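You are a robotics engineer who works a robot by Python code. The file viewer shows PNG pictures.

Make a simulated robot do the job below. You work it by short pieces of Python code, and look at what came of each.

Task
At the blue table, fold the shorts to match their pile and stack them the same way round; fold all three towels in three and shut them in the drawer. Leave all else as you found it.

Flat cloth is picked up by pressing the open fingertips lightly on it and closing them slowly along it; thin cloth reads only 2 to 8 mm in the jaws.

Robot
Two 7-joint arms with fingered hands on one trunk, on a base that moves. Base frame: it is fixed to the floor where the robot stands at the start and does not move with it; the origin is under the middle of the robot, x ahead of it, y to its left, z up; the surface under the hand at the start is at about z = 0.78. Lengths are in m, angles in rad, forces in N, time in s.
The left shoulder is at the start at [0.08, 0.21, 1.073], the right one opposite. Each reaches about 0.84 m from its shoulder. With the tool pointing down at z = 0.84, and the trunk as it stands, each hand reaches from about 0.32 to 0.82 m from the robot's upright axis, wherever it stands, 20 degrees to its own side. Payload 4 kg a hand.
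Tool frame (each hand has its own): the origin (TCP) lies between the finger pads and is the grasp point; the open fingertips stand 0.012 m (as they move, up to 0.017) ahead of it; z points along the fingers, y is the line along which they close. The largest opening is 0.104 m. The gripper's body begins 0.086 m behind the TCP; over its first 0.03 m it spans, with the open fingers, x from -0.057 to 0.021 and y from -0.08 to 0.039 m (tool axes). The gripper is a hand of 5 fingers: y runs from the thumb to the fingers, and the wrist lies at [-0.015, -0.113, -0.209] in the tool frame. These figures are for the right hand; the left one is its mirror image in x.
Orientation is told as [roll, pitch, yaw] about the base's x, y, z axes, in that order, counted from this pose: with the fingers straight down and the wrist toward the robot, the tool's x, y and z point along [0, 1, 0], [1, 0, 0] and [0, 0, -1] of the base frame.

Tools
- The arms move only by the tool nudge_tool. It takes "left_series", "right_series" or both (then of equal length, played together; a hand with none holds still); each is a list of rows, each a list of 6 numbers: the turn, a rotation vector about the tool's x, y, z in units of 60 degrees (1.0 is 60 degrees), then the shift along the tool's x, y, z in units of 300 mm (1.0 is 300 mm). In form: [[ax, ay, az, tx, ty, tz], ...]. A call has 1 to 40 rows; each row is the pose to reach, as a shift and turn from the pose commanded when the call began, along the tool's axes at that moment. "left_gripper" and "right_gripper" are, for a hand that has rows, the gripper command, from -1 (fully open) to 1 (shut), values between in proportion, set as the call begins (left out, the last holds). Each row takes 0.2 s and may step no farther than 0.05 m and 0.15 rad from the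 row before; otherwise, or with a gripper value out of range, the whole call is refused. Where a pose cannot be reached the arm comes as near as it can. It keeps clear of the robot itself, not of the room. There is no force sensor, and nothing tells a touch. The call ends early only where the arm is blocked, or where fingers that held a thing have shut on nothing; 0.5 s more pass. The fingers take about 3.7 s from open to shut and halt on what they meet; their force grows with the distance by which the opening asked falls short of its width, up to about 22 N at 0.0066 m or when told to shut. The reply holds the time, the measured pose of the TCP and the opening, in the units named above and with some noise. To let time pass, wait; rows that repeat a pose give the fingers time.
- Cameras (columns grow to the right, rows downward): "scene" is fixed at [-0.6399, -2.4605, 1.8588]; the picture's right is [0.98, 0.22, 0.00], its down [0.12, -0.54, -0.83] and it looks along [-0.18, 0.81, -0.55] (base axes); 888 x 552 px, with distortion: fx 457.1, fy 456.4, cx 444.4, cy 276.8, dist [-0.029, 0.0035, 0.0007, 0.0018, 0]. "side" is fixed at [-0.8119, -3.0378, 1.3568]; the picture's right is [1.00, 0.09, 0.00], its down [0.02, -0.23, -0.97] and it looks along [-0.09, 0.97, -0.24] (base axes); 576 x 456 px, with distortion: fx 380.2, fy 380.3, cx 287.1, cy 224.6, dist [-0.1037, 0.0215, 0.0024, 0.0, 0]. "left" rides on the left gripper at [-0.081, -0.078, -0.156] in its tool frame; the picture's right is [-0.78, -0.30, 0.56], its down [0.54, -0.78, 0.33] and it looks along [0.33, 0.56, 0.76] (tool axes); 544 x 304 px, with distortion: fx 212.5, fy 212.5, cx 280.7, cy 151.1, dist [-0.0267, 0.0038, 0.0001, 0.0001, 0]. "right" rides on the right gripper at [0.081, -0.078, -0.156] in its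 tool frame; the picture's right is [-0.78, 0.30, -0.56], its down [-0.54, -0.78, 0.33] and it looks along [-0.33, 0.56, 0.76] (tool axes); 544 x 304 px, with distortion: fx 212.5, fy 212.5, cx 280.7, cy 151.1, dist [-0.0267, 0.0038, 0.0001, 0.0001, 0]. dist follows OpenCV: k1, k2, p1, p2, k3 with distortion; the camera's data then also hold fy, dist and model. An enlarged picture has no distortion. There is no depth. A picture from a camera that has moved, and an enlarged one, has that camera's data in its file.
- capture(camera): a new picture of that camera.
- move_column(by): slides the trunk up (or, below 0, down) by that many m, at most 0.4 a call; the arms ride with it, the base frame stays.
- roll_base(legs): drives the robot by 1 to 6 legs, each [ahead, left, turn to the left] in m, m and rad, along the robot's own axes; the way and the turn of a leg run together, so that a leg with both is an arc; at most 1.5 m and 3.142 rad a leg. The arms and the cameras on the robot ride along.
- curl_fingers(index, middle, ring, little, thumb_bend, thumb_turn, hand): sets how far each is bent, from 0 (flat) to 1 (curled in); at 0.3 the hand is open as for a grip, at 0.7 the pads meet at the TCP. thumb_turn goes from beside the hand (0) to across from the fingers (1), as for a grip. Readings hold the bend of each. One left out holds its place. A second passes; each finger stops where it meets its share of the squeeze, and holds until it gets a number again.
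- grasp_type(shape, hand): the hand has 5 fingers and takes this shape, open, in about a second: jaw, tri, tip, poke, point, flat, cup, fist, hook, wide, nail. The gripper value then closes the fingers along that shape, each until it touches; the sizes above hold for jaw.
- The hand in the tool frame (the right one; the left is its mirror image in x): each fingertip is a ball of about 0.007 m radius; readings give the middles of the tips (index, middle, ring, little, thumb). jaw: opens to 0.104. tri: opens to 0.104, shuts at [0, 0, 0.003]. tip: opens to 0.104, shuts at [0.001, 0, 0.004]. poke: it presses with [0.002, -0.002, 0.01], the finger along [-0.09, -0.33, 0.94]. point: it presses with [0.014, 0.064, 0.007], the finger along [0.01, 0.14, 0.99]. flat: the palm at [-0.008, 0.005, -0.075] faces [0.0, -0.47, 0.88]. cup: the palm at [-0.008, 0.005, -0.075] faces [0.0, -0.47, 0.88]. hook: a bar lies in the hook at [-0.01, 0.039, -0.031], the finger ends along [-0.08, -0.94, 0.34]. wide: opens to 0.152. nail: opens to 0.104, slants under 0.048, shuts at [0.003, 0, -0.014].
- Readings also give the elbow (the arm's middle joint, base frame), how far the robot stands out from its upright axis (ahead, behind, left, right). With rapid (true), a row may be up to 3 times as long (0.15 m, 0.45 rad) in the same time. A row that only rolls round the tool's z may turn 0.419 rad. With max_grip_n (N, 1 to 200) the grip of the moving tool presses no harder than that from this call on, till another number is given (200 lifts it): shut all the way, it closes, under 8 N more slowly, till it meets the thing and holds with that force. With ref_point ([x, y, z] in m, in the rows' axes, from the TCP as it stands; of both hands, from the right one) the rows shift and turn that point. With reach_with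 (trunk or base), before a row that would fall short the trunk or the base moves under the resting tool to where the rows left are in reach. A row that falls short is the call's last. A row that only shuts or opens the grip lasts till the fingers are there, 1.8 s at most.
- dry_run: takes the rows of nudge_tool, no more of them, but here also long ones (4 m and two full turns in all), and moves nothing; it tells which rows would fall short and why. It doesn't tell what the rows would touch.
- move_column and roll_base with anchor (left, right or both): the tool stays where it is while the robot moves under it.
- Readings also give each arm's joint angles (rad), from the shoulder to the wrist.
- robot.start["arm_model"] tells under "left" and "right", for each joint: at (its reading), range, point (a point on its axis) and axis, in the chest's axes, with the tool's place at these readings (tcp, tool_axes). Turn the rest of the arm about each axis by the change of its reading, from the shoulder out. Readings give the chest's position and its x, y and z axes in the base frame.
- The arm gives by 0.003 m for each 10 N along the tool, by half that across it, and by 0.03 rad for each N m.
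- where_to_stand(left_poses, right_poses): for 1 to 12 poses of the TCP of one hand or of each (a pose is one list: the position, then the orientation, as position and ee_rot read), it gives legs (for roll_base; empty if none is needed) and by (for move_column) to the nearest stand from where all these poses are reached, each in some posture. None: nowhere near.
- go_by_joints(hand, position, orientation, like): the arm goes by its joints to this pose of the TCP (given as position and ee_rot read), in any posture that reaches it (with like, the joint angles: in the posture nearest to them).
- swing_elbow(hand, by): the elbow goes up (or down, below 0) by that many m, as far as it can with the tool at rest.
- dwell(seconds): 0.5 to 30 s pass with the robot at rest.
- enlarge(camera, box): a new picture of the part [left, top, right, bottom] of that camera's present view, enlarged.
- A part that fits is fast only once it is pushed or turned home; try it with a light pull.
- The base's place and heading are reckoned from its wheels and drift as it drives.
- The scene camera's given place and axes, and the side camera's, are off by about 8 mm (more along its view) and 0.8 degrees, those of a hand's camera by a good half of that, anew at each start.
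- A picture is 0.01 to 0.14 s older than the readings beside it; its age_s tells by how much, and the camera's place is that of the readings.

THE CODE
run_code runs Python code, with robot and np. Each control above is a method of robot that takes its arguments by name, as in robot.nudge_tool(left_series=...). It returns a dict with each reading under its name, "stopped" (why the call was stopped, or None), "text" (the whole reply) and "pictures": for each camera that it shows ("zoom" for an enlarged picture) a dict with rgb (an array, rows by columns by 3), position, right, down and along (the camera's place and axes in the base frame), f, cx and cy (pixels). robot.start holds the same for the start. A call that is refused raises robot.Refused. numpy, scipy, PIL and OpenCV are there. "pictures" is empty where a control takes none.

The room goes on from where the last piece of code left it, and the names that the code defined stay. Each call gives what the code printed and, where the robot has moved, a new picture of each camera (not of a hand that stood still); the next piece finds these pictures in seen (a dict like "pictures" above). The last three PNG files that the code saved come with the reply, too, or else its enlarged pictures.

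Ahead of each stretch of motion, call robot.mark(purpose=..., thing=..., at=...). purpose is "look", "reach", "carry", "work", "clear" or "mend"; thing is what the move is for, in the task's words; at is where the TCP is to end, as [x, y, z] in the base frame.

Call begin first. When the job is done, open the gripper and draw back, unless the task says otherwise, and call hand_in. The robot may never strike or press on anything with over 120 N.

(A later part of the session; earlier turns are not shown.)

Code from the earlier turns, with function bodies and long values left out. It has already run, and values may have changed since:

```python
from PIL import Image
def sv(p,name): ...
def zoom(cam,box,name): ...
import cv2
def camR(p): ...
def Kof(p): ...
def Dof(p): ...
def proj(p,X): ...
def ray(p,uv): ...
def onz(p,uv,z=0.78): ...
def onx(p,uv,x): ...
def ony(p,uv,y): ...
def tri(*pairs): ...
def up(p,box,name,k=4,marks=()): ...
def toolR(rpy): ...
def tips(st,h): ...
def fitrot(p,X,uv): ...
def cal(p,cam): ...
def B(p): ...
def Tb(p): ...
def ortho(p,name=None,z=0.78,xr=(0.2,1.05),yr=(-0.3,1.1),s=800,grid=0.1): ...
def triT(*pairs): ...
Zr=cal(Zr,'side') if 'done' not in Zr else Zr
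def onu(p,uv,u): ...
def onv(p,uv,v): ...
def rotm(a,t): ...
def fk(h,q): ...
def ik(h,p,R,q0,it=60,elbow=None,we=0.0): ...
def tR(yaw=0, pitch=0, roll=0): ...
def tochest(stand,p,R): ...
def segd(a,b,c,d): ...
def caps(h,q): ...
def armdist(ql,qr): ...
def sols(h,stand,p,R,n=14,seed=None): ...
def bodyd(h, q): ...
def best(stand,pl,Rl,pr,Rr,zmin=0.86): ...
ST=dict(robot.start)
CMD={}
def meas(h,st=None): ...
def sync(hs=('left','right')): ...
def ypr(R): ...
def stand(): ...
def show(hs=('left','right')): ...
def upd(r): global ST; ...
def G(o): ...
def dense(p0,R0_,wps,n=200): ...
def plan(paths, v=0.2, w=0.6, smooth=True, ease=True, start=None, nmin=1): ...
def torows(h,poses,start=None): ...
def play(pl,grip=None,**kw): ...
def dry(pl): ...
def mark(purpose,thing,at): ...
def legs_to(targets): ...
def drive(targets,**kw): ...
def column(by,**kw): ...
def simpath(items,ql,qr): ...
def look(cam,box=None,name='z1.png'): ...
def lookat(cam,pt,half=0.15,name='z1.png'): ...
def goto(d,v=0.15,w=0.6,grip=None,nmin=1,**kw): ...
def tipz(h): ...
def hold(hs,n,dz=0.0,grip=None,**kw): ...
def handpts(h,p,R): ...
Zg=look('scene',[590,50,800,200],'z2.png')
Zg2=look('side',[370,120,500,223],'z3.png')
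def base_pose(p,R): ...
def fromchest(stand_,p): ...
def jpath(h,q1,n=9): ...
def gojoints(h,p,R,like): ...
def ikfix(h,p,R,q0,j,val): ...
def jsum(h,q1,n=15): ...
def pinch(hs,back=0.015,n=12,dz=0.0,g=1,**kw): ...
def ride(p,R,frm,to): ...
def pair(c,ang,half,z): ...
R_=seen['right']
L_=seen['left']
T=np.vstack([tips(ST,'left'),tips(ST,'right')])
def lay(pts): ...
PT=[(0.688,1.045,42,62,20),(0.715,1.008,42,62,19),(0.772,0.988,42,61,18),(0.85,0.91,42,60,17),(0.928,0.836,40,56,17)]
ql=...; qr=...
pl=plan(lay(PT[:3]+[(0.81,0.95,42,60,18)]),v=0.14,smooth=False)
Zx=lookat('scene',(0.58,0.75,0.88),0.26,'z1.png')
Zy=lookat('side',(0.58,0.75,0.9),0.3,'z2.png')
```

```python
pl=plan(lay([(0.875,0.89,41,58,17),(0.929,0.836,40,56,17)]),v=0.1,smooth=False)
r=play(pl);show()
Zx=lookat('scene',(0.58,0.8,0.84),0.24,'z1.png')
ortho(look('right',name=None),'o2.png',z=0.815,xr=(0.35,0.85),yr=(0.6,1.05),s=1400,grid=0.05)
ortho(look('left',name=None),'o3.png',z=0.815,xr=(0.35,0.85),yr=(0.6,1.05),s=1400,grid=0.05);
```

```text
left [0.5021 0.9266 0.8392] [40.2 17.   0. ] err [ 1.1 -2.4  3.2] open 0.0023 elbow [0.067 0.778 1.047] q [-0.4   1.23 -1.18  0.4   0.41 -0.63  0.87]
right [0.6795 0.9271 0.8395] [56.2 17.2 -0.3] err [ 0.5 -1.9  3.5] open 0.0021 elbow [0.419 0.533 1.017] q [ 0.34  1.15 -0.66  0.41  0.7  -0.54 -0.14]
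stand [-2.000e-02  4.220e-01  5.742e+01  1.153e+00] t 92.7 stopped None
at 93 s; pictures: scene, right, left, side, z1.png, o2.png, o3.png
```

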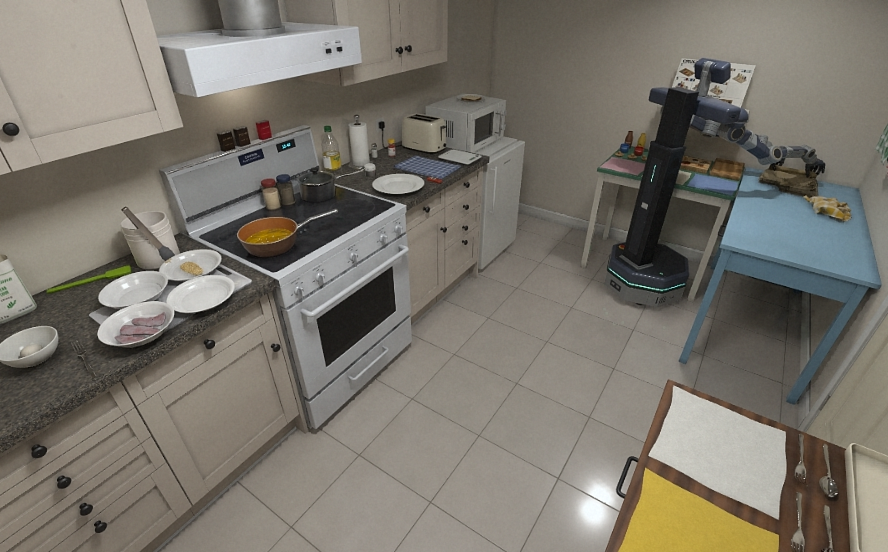

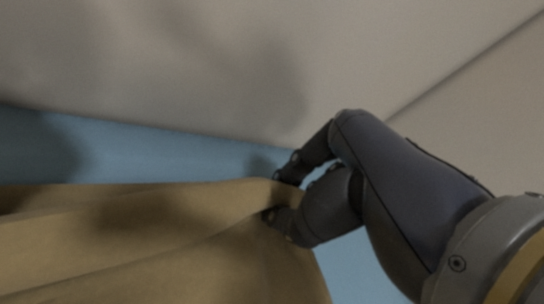

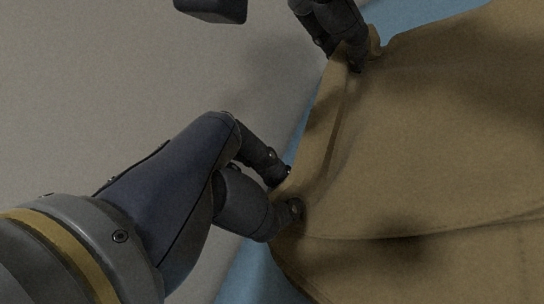

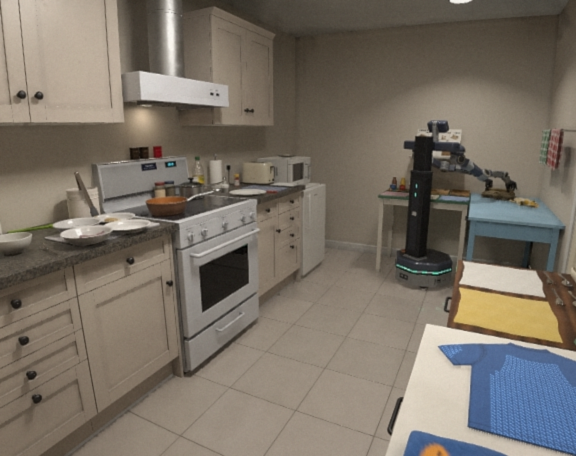

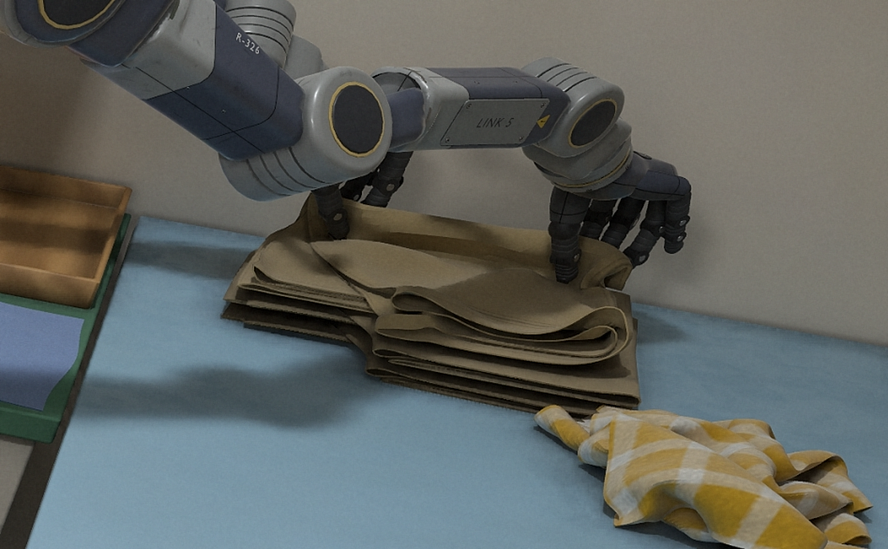

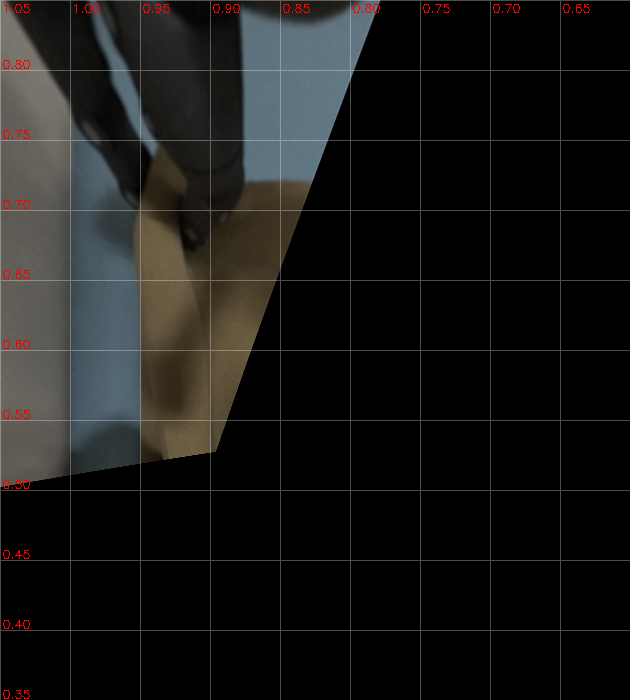

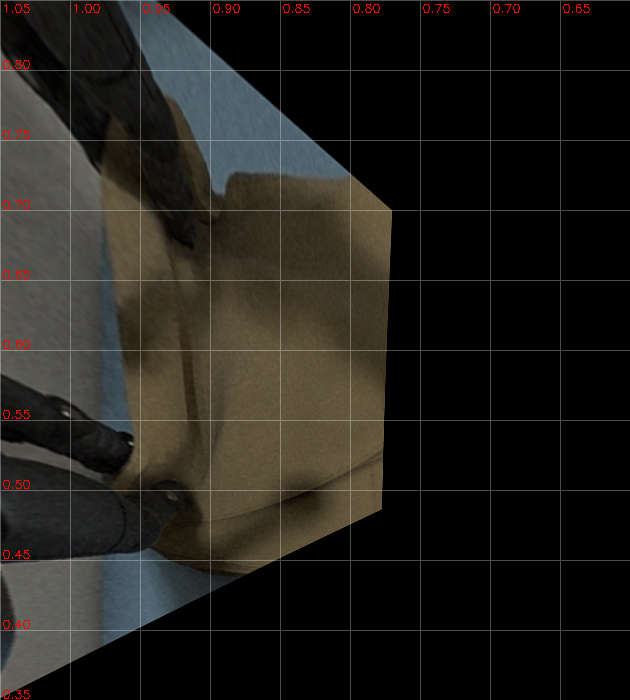

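```python
mark('clear','shorts',(0.47,0.82,0.95))
L0=CMD['left'];R0_=CMD['right']
pl={h:[(CMD[h][0]+np.array([0,0.0005,0.0028])*(i+1),CMD[h][1]) for i in range(8)] for h in('left','right')}
pl2=plan({'left':[((0.498,0.925,0.895),None),((0.45,0.80,0.97),tR(35,12))],'right':[((0.677,0.925,0.895),None),((0.66,0.80,0.97),tR(55,12))]},v=0.18,start={h:pl[h][-1] for h in pl})
pl={h:pl[h]+pl2[h] for h in pl}
t=dry(pl);print(t)
if t.startswith('every'):
    r=play(pl,grip={'left':G(0.055),'right':G(0.055)});show()
    Zx=lookat('scene',(0.58,0.8,0.84),0.24,'z1.png')
    ortho(look('right',name=None),'o2.png',z=0.822,xr=(0.35,0.85),yr=(0.6,1.05),s=1400,grid=0.05)
    ortho(look('left',name=None),'o3.png',z=0.822,xr=(0.35,0.85),yr=(0.6,1.05),s=1400,grid=0.05);
```

```text
every row is in reach
left fingertips at the last pose, as now bent (base frame): [[0.715, 0.574, 0.967], [0.711, 0.587, 0.966], [0.703, 0.606, 0.971], [0.738, 0.631, 0.992], [0.695, 0.574, 0.965]]
right fingertips at the last pose, as now bent (base frame): [[0.903, 0.507, 0.968], [0.911, 0.497, 0.967], [0.924, 0.48, 0.97], [0.961, 0.487, 0.991], [0.89, 0.491, 0.963]]
STOPPED: stopped in row 13 (left hand): the arm was blocked; the commanded pose is now the measured one
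time_s: 95.7
left_position: [0.7863, 0.6597, 0.9238]
left_ee_rot: [-0.002, -0.272, 0.297]
left_opening: 0.0547
left_shape: jaw
left_bend: [0.49, 0.49, 0.49, 0.49, 0.48, 1.0]
left_fingertips: [[-0.006, 0.0333, 0.0035], [0.0115, 0.0354, 0.0034], [0.0272, 0.0347, 0.0006], [0.0431, 0.0374, -0.0125], [-0.0006, -0.0353, 0.0027]]
left_joint angles: [-0.267, 1.316, -1.187, 0.749, 0.494, -0.915, 0.822]
left_elbow: [0.341, 0.736, 1.07]
right_position: [0.9585, 0.592, 0.9275]
right_ee_rot: [-0.003, -0.279, 0.593]
right_opening: 0.0553
right_shape: jaw
right_bend: [0.49, 0.49, 0.49, 0.49, 0.49, 1.0]
right_fingertips: [[0.0063, 0.034, 0.0044], [-0.0108, 0.0353, 0.0038], [-0.0272, 0.0349, -0.0004], [-0.0417, 0.0341, -0.0101], [0.0002, -0.0356, 0.0023]]
right_joint angles: [0.476, 1.18, -0.71, 0.756, 0.623, -0.846, 0.044]
right_elbow: [0.595, 0.3049, 1.024]
left joints allow a turn about the tool's z of: [1.047, -0.698]
right joints allow a turn about the tool's z of: [1.222, -0.698]
trunk travel left (down, up): [-0.528, 0.312]
robot x, y, heading: [0.1361, 0.3997, 0.627]
stands out: [0.83, 0.27, 0.29, 0.42]
chest position: [0.1417, 0.4014, 1.1526]
chest axes: [[0.8088, 0.5881, -0.0042], [-0.5881, 0.8088, 0.0015], [0.0043, 0.0013, 1.0]]
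stopped in row 13 (left hand): the arm was blocked; the commanded pose is now the measured one
left [0.4898 0.902  0.9238] [38.5 15.6 -0.1] err [0. 0. 0.] open 0.0547 elbow [0.048 0.81  1.07 ] q [-0.27  1.32 -1.19  0.75  0.49 -0.92  0.82]
right [0.6748 0.9021 0.9275] [55.5 16.  -0.2] err [0. 0. 0.] open 0.0553 elbow [0.442 0.502 1.024] q [ 0.48  1.18 -0.71  0.76  0.62 -0.85  0.04]
stand [-2.000e-02  4.220e-01  5.742e+01  1.153e+00] t 95.7 stopped stopped in row 13 (left hand): the arm was blocked; the commanded pose is now the measured one
at 96 s; pictures: scene, right, left, side, z1.png, o2.png, o3.png
```

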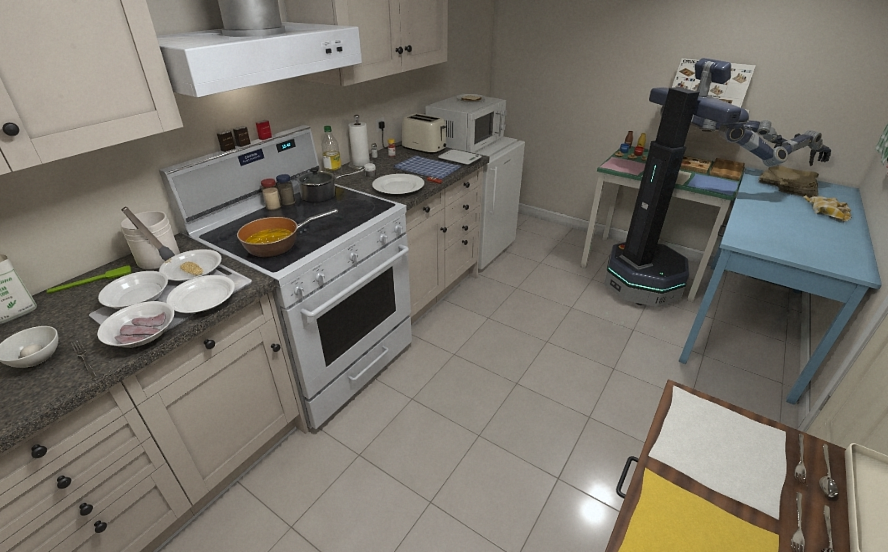

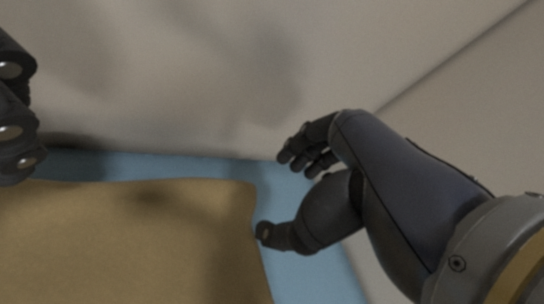

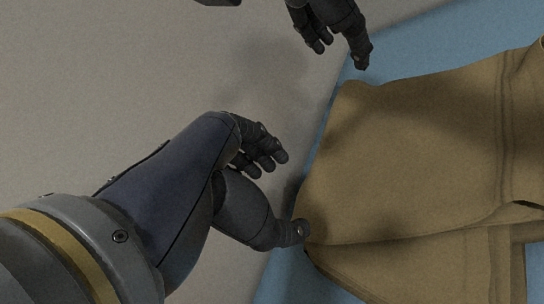

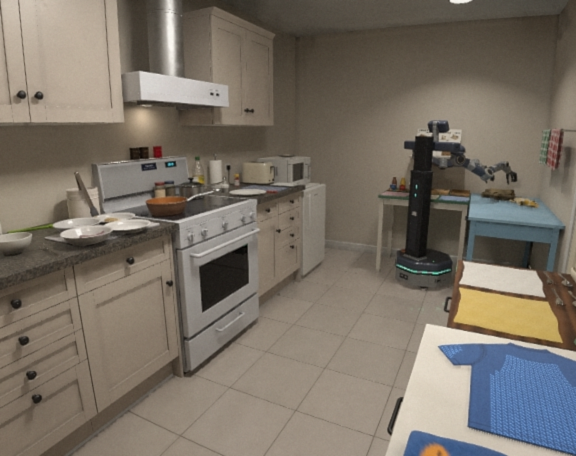

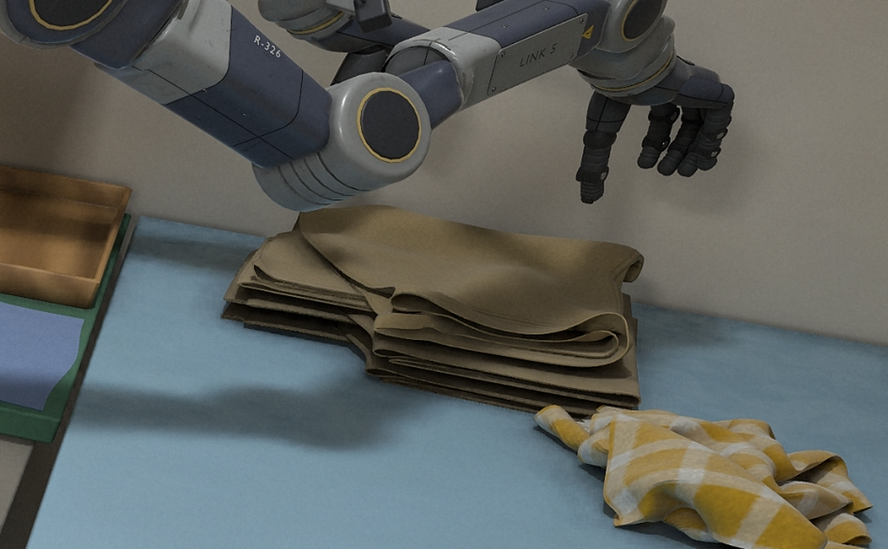

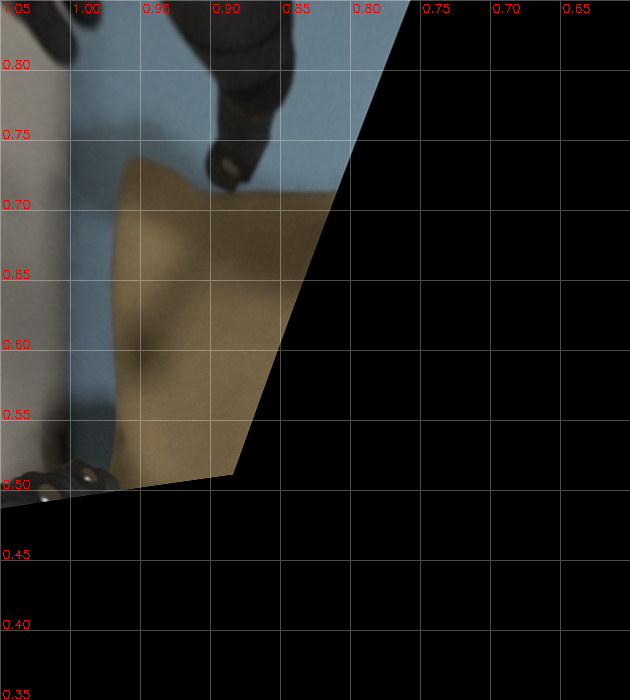

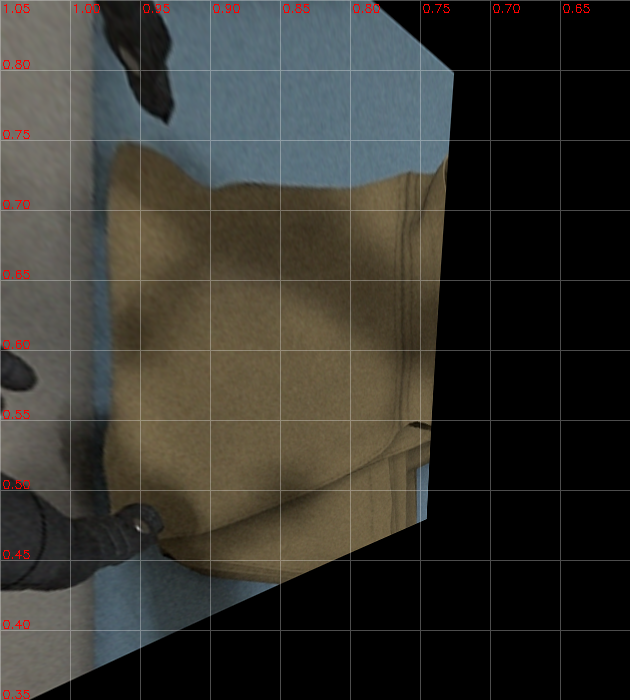

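```python
Zg_=look('scene',[590,50,800,200],'z2.png')
Zg2_=look('side',[370,120,500,223],'z3.png')
print(triT((Zg_,(627,247)),(Zg2_,(411,173))))
print(onv(Zg,(627,247),0.87),onv(Zg,(638,221),1.018),onv(Zg2,(411,173),0.87))
```

```text
(array([0.246, 0.888, 1.127]), array([0.0013, 0.0013]))
[0.245 0.87  1.131] [0.245 1.018 1.144] [0.248 0.87  1.128]
at 96 s; pictures: z2.png, z3.png
```

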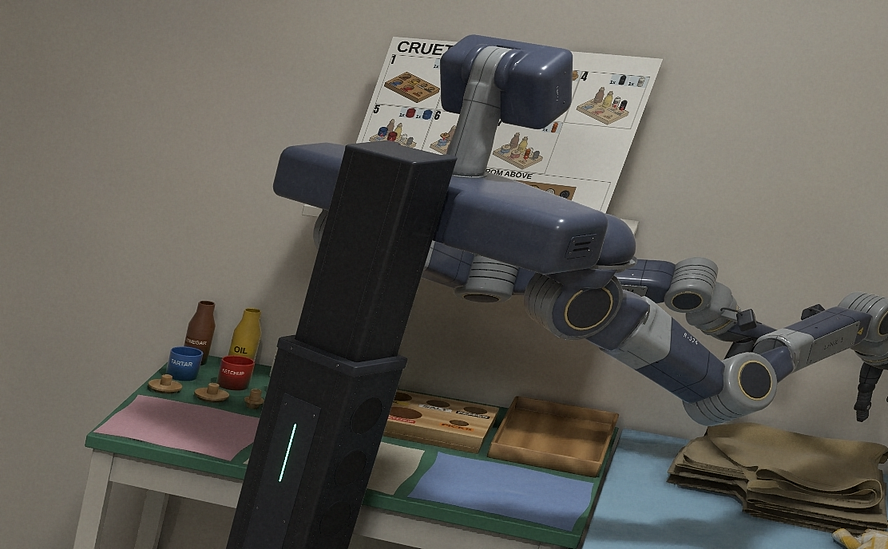

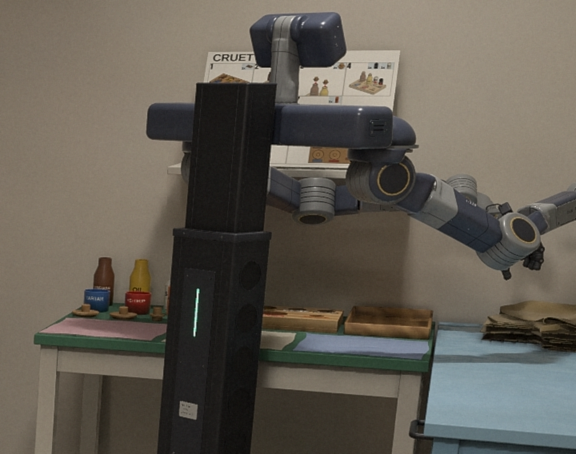

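```python
Zx=lookat('scene',(0.58,0.8,0.82),0.19,'z1.png');Zy=lookat('side',(0.58,0.8,0.82),0.19,'z2.png');ZLx=lookat('left',(0.58,0.78,0.82),0.2,'z3.png')
```

```text
at 96 s; pictures: z1.png, z2.png, z3.png
```

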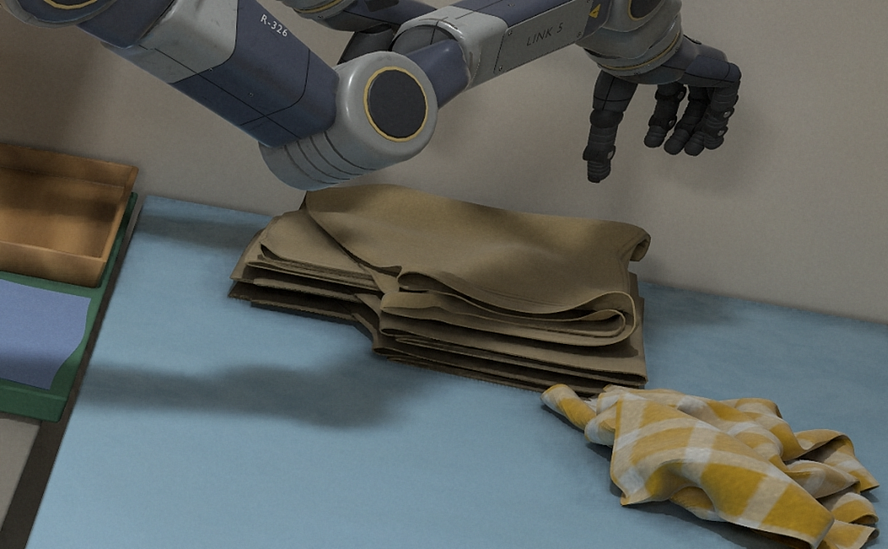

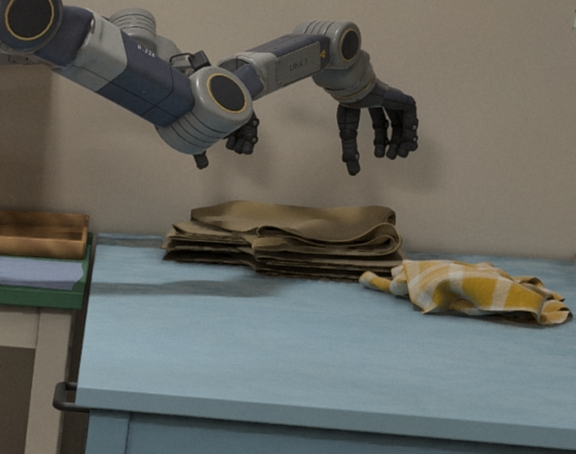

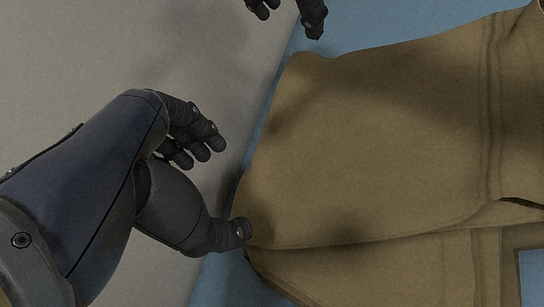

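```python
mark('clear','shorts',(0.62,0.50,0.925))
r=drive([(-0.03,0.25,36)]);show()
YL=look('left',name=None);YR=look('right',name=None)
ortho(YR,'o2.png',z=0.805,xr=(0.55,1.0),yr=(0.3,0.85),s=1500,grid=0.05)
ortho(YL,'o3.png',z=0.805,xr=(0.55,1.0),yr=(0.3,0.85),s=1500,grid=0.05)
Zx=lookat('scene',(0.6,0.75,0.84),0.3,'z1.png')
```

```text
left [0.6219 0.5151 0.9242] [17.2 15.7 -0.1] err [0. 0. 0.] open 0.0547 elbow [0.177 0.59  1.07 ] q [-0.27  1.32 -1.19  0.74  0.49 -0.91  0.82]
right [0.794  0.4472 0.9271] [34.2 15.9 -0.2] err [0. 0. 0.] open 0.0553 elbow [0.431 0.16  1.025] q [ 0.48  1.18 -0.71  0.75  0.63 -0.84  0.04]
stand [-2.700e-02  2.550e-01  3.617e+01  1.153e+00] t 97.8 stopped None
at 98 s; pictures: scene, right, left, side, o2.png, o3.png, z1.png
```

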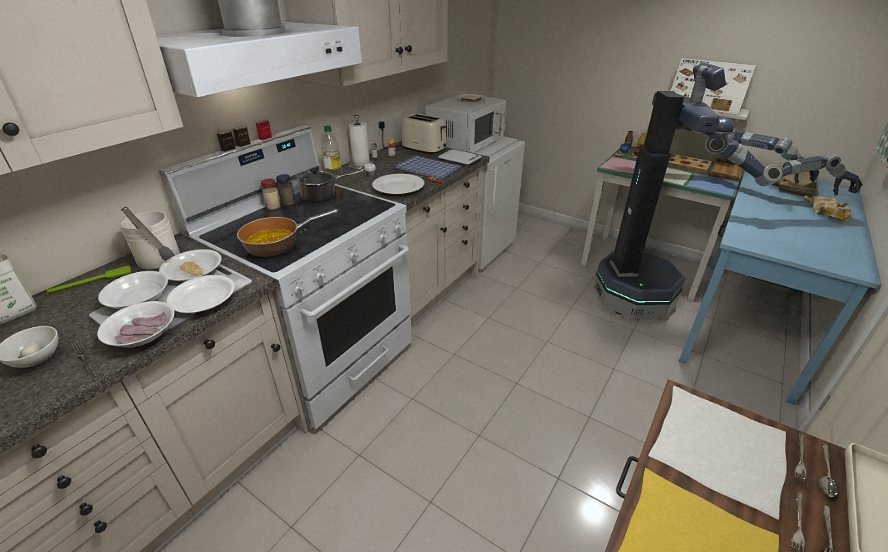

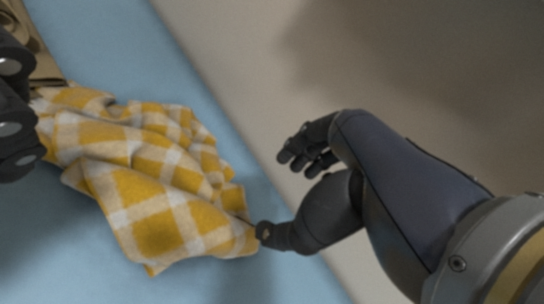

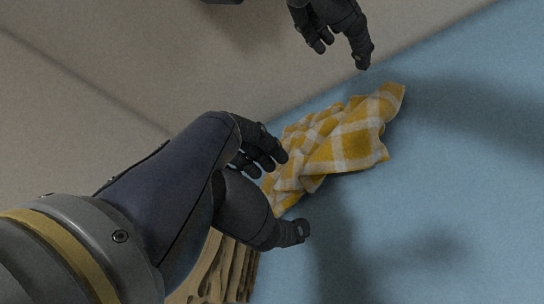

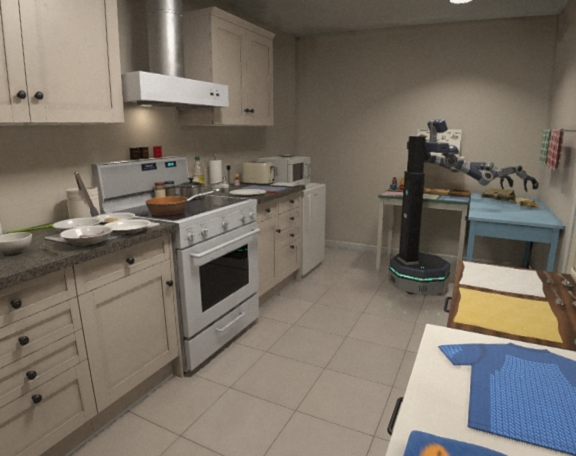

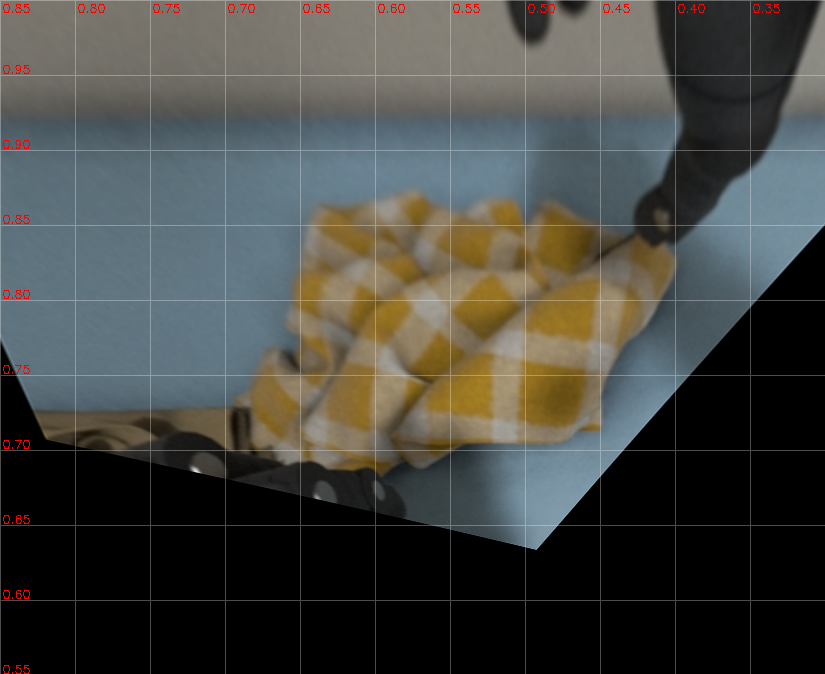

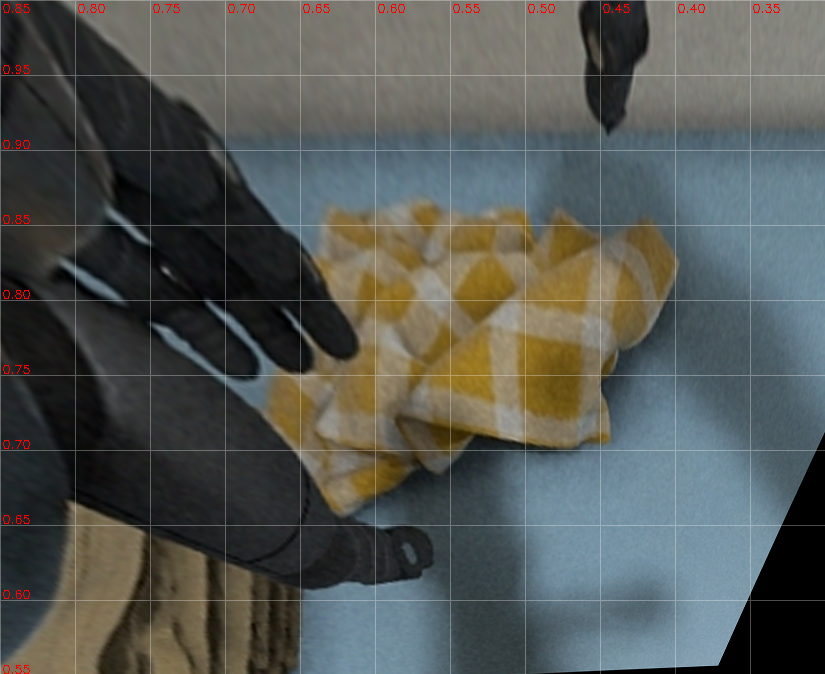

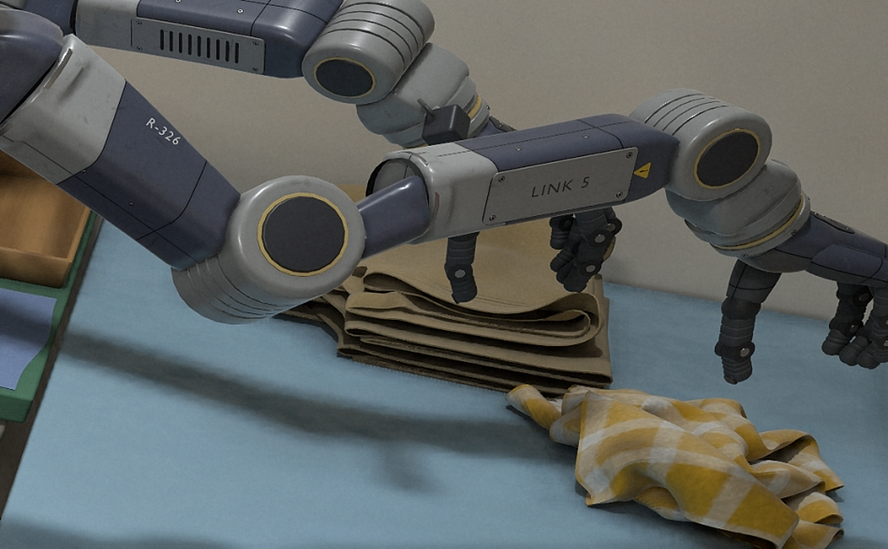

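```python
YZR=look('right',[20,70,280,290],'z1.png');YZL=look('left',[250,70,420,220],'z2.png');YZS=lookat('scene',(0.78,0.55,0.80),0.14,'z3.png')
def big(p,name,k=2): Image.fromarray(cv2.resize(np.asarray(p['rgb']).astype(np.uint8),None,fx=k,fy=k,interpolation=cv2.INTER_CUBIC)).save(name)
big(YZR,'z1.png');big(YZL,'z2.png')
```

```text
at 98 s; pictures: z3.png, z1.png, z2.png
```

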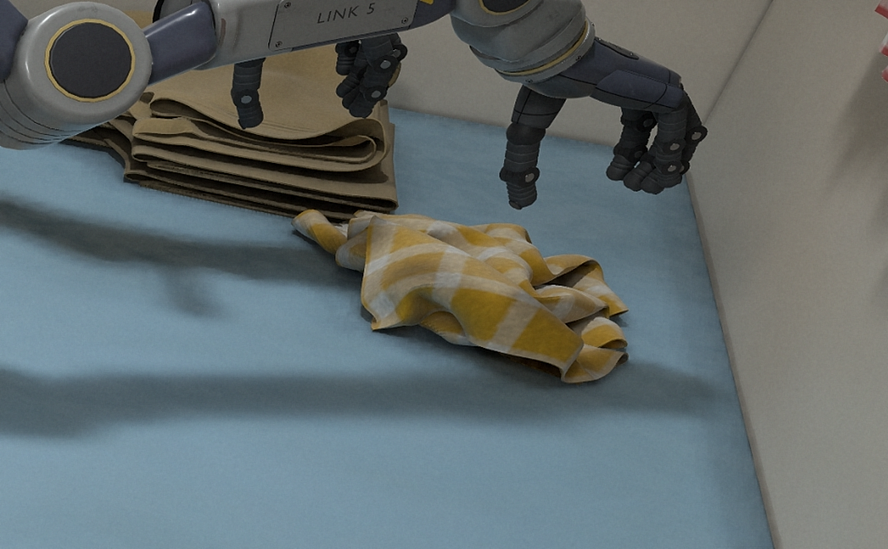

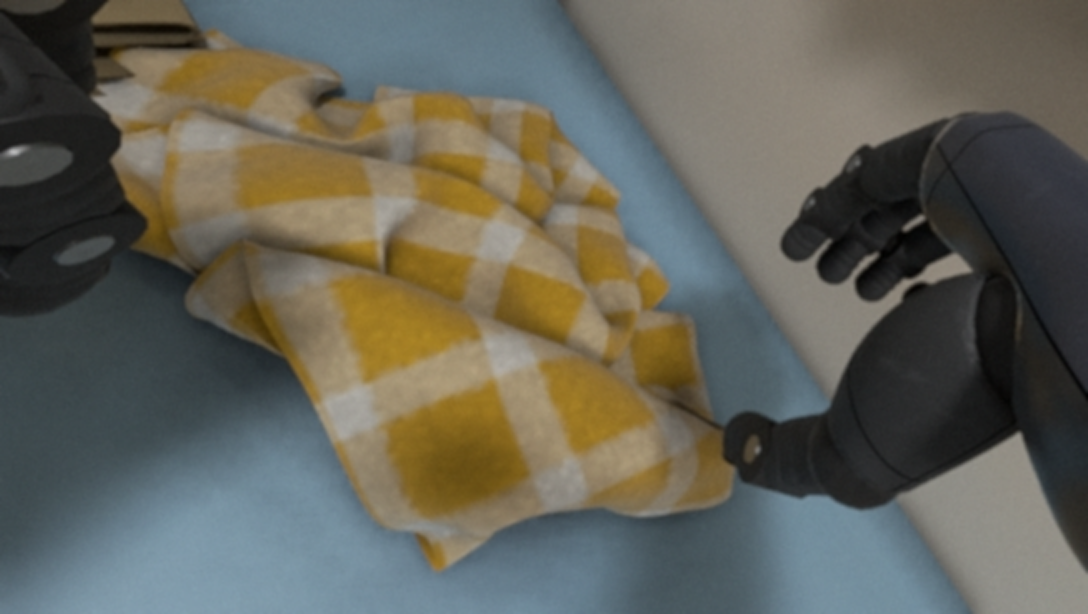

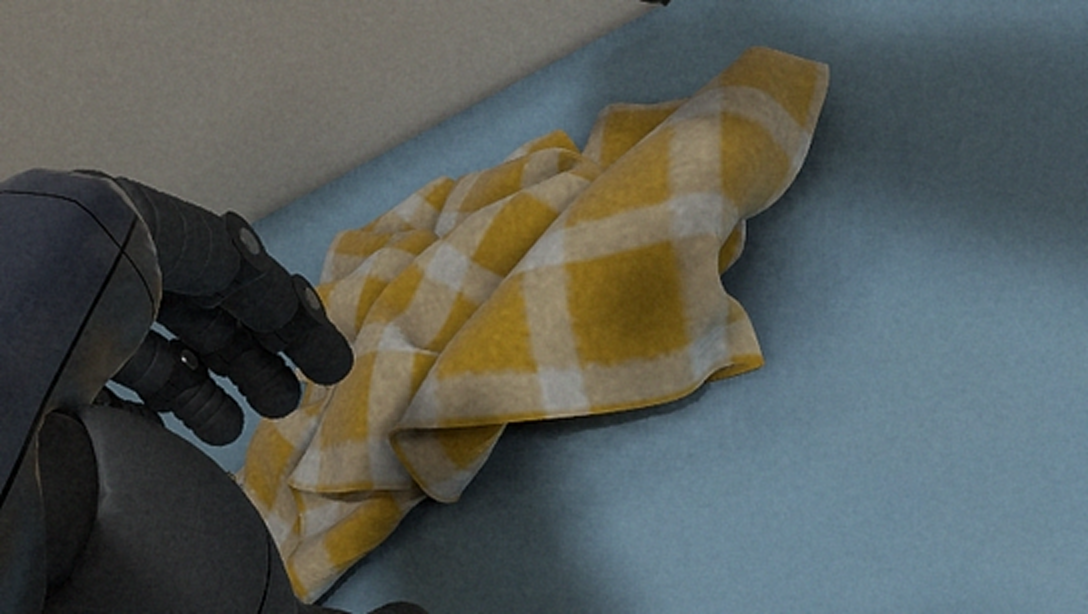

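```python
def tR2(yaw=0,pitch=0,lean=0):
    # lean>0: fingertips swing to the left, about the closing axis (same as roll)
    return tR(yaw,pitch,lean)
print(tR(0,135,15)[:,2],tR(0,135,15)[:,1],tR(0,135,15)[:,0])
for st_ in [(0.18,0.10,0,1.153),(0.2,0.11,-3,1.153),(0.18,0.10,0,1.10)]:
    for pit in (125,135):
        print(st_,pit,best(st_,(0.855,0.17,1.168),tR(0,pit,-15),(0.855,-0.06,1.168),tR(0,pit,15),0.88))
print(onu(Zr,(320,386),0.855),onu(Zr,(358,371),0.91),onu(Zr,(405,110),0.88),onu(Zr,(312,125),0.865),onu(Zr,(400,100),0.88))
```

```text
[0.6830127  0.25881905 0.6830127 ] [-0.70710678  0.          0.70710678] [-0.1830127   0.96592583 -0.1830127 ]
(0.18, 0.1, 0, 1.153) 125 (np.float64(0.094), array([-0.06,  0.82, -0.22,  0.78,  0.  ,  1.22,  0.01]), array([ 0.29,  0.86, -0.63,  0.81,  0.29,  1.26,  0.07]))
(0.18, 0.1, 0, 1.153) 135 (np.float64(0.094), array([-0.03,  1.03, -0.52,  0.41,  0.27,  1.58, -0.07]), array([-0.03,  0.98,  0.27,  0.46, -0.45,  1.61,  0.24]))
(0.2, 0.11, -3, 1.153) 125 (np.float64(0.094), array([-0.01,  0.71, -0.21,  0.97, -0.01,  1.14, -0.  ]), array([ 0.2 ,  0.79, -0.46,  0.87,  0.13,  1.22,  0.14]))
(0.2, 0.11, -3, 1.153) 135 (np.float64(0.094), array([ 0.01,  0.86, -0.3 ,  0.68,  0.05,  1.45, -0.05]), array([ 0.03,  0.93, -0.12,  0.54, -0.11,  1.55,  0.19]))
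(0.18, 0.1, 0, 1.1) 125 (np.float64(0.094), array([-0.19,  0.85,  0.1 ,  0.89, -0.27,  1.08,  0.15]), array([-0.12,  0.86,  0.35,  0.93, -0.55,  1.15,  0.44]))
(0.18, 0.1, 0, 1.1) 135 (np.float64(0.094), array([-0.06,  1.01, -0.24,  0.59,  0.02,  1.4 , -0.  ]), array([ 0.27,  1.07, -0.82,  0.63,  0.51,  1.46,  0.01]))
[ 0.855 -0.125  1.131] [0.91  0.024 1.137] [ 0.88  -0.151  1.399] [0.865 0.225 1.389] [ 0.88  -0.12   1.409]
at 98 s; pictures: none, as the robot has not moved
```

```python
F_=(0.19,0.10,0,1.153)
sl=ride((0.72,0.19,1.07),tR(0,70,-8),F_,stand());sr=ride((0.72,-0.09,1.07),tR(0,70,8),F_,stand());print(sl[0],sr[0])
pl=plan({'left':[sl],'right':[sr]},v=0.25,w=0.7)
print(dry(pl))
ql=np.array(ST['left_joint angles']);qr=np.array(ST['right_joint angles'])
for a,b in list(zip(pl['left'],pl['right'])):
    ql,e=ik('left',*tochest(stand(),*a),ql);qr,e2=ik('right',*tochest(stand(),*b),qr)
    print(a[0].round(3),round(e,4),round(e2,4),fromchest(stand(),fk('left',ql)[2][3]).round(2),fromchest(stand(),fk('right',qr)[2][3]).round(2),round(armdist(ql,qr),3))
```

```text
[0.34733633 0.64015127 1.0696    ] [0.51258759 0.41411583 1.0696    ]
every row is in reach
left fingertips at the last pose, as now bent (base frame): [[0.572, 0.467, 1.101], [0.571, 0.484, 1.101], [0.566, 0.5, 1.102], [0.552, 0.514, 1.107], [0.548, 0.467, 1.036]]
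right fingertips at the last pose, as now bent (base frame): [[0.64, 0.208, 1.101], [0.647, 0.193, 1.101], [0.649, 0.176, 1.102], [0.646, 0.159, 1.103], [0.618, 0.196, 1.035]]
[0.602 0.524 0.935] 0.0 0.0 [0.16 0.61 1.06] [0.42 0.14 1.  ] 0.044
[0.563 0.542 0.955] 0.0002 0.0002 [0.12 0.65 1.04] [0.39 0.12 0.96] 0.055
[0.524 0.56  0.976] 0.0002 0.0001 [0.09 0.68 1.02] [0.36 0.1  0.93] 0.056
[0.485 0.578 0.997] 0.0001 0.0001 [0.05 0.69 1.  ] [0.32 0.09 0.9 ] 0.061
[0.445 0.595 1.018] 0.0001 0.0001 [0.01 0.7  0.98] [0.28 0.09 0.88] 0.07
[0.406 0.613 1.038] 0.0001 0.0002 [-0.04  0.7   0.96] [0.23 0.09 0.86] 0.082
[0.367 0.631 1.059] 0.0001 0.0 [-0.09  0.69  0.95] [0.18 0.1  0.85] 0.096
[0.347 0.64  1.07 ] 0.0 0.0001 [-0.11  0.69  0.95] [0.14 0.12 0.85] 0.103
at 98 s; pictures: scene, side
```

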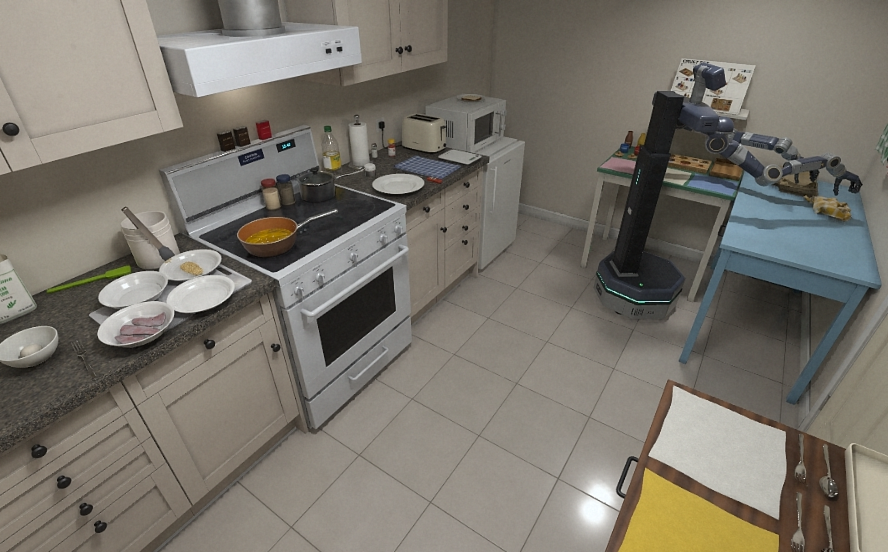

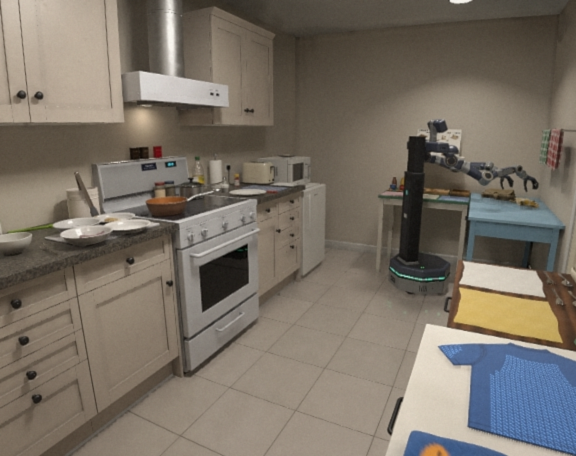

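```python
mark('reach','red towel',(0.855,0.17,1.168))
sl=ride((0.745,0.19,1.09),tR(0,65,-8),F_,stand());sr=ride((0.745,-0.09,1.09),tR(0,65,8),F_,stand())
pl=plan({'left':[sl],'right':[sr]},v=0.25,w=0.7)
r=play(pl);show()
if not r.get('stopped') and min(ST['left_elbow'][2],ST['right_elbow'][2])>0.865:
    r=drive([(0.19,0.10,0)]);show()
```

```text
left [0.3663 0.6556 1.0899] [35.8 64.8 -7.6] err [-1.2  0.7  0.3] open 0.0547 elbow [-0.085  0.698  0.957] q [ 0.84  0.86 -1.53  2.11 -0.64 -0.98  1.33]
right [0.5316 0.4289 1.0901] [36.2 65.   7.7] err [-1.2  0.   0.5] open 0.0553 elbow [0.219 0.104 0.86 ] q [ 0.84  0.26 -0.83  2.14  0.19 -0.52  0.1 ]
stand [-2.700e-02  2.550e-01  3.617e+01  1.153e+00] t 99.9 stopped None
at 100 s; pictures: scene, right, left, side
```

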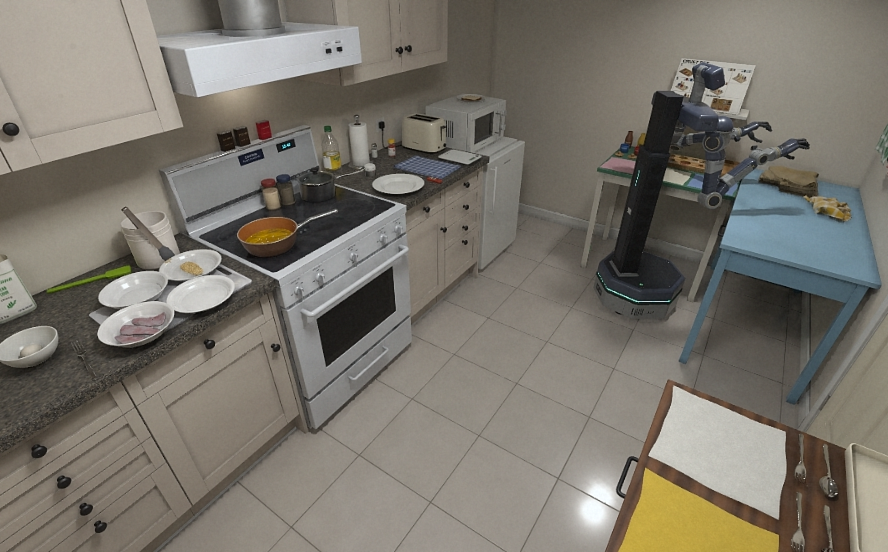

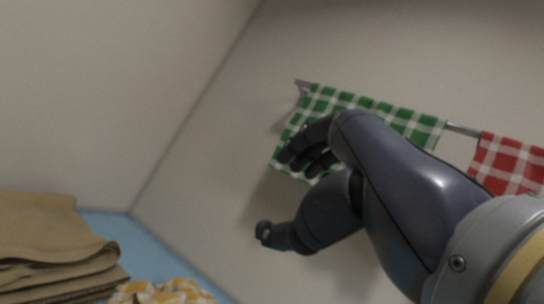

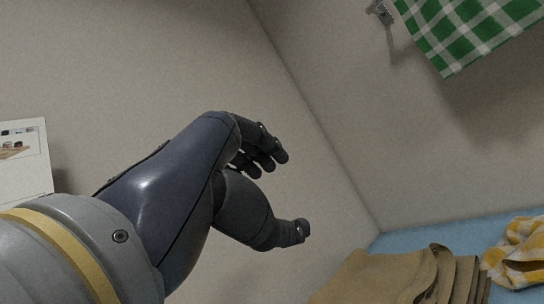

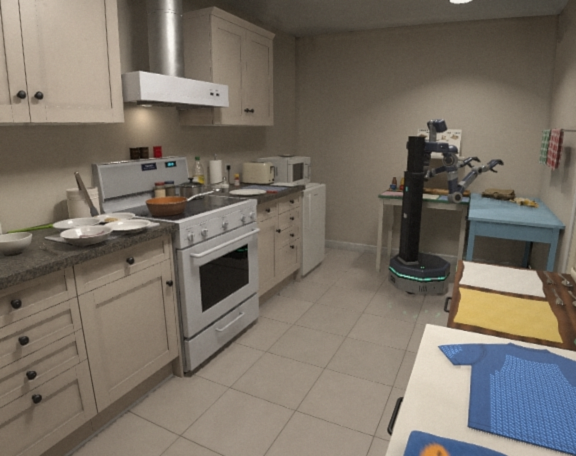

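```python
GA_R=seen['right'];GA_L=seen['left']
column(0.03)
r=drive([(0.19,0.10,0)]);show()
def orthoU(p,name=None,u=0.86,zr=(1.0,1.5),yr=(-0.25,0.65),s=1200,grid=0.05):
    H=int((zr[1]-zr[0])*s);W=int((yr[1]-yr[0])*s)
    zs=zr[1]-(np.arange(H)+.5)/s; ys=yr[1]-(np.arange(W)+.5)/s
    X=np.stack([np.full((H,W),u),np.repeat(ys[None],H,0),np.repeat(zs[:,None],W,1)],-1)
    uv=proj(p,B(X)).astype(np.float32)
    im=np.ascontiguousarray(cv2.remap(np.asarray(p['rgb']).astype(np.uint8),uv[...,0],uv[...,1],cv2.INTER_CUBIC))
    ov=im.copy()
    for x in np.arange(np.ceil(zr[0]/grid-1e-6)*grid,zr[1]+1e-6,grid):
        v=int(round((zr[1]-x)*s)); cv2.line(ov,(0,v),(W,v),(255,255,255),1)
        for I in(im,ov): cv2.putText(I,f'{x:.2f}',(2,v-2),0,0.4,(0,0,255),1)
    for y in np.arange(np.ceil(yr[0]/grid-1e-6)*grid,yr[1]+1e-6,grid):
        u_=int(round((yr[1]-y)*s)); cv2.line(ov,(u_,0),(u_,H),(255,255,255),1)
        for I in(im,ov): cv2.putText(I,f'{y:.2f}',(u_+2,12),0,0.4,(0,0,255),1)
    im=cv2.addWeighted(im,0.75,ov,0.25,0)
    if name: Image.fromarray(im).save(name)
    return im
RL=look('left',name=None);RR=look('right',name=None)
orthoU(RL,'o1.png');orthoU(RR,'o2.png');
```

```text
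left [0.7409 0.1994 1.1201] [ 0.6 64.8 -7.8] err [0. 0. 0.] open 0.0547 elbow [0.399 0.496 0.986] q [ 0.84  0.86 -1.53  2.11 -0.64 -0.98  1.32]
right [ 0.7443 -0.0807  1.1205] [ 0.8 65.   7.8] err [0. 0. 0.] open 0.0553 elbow [ 0.303 -0.166  0.89 ] q [ 0.84  0.26 -0.83  2.14  0.19 -0.52  0.11]
stand [0.186 0.099 0.59  1.183] t 103.6 stopped None
at 104 s; pictures: scene, right, left, side, o1.png, o2.png
```

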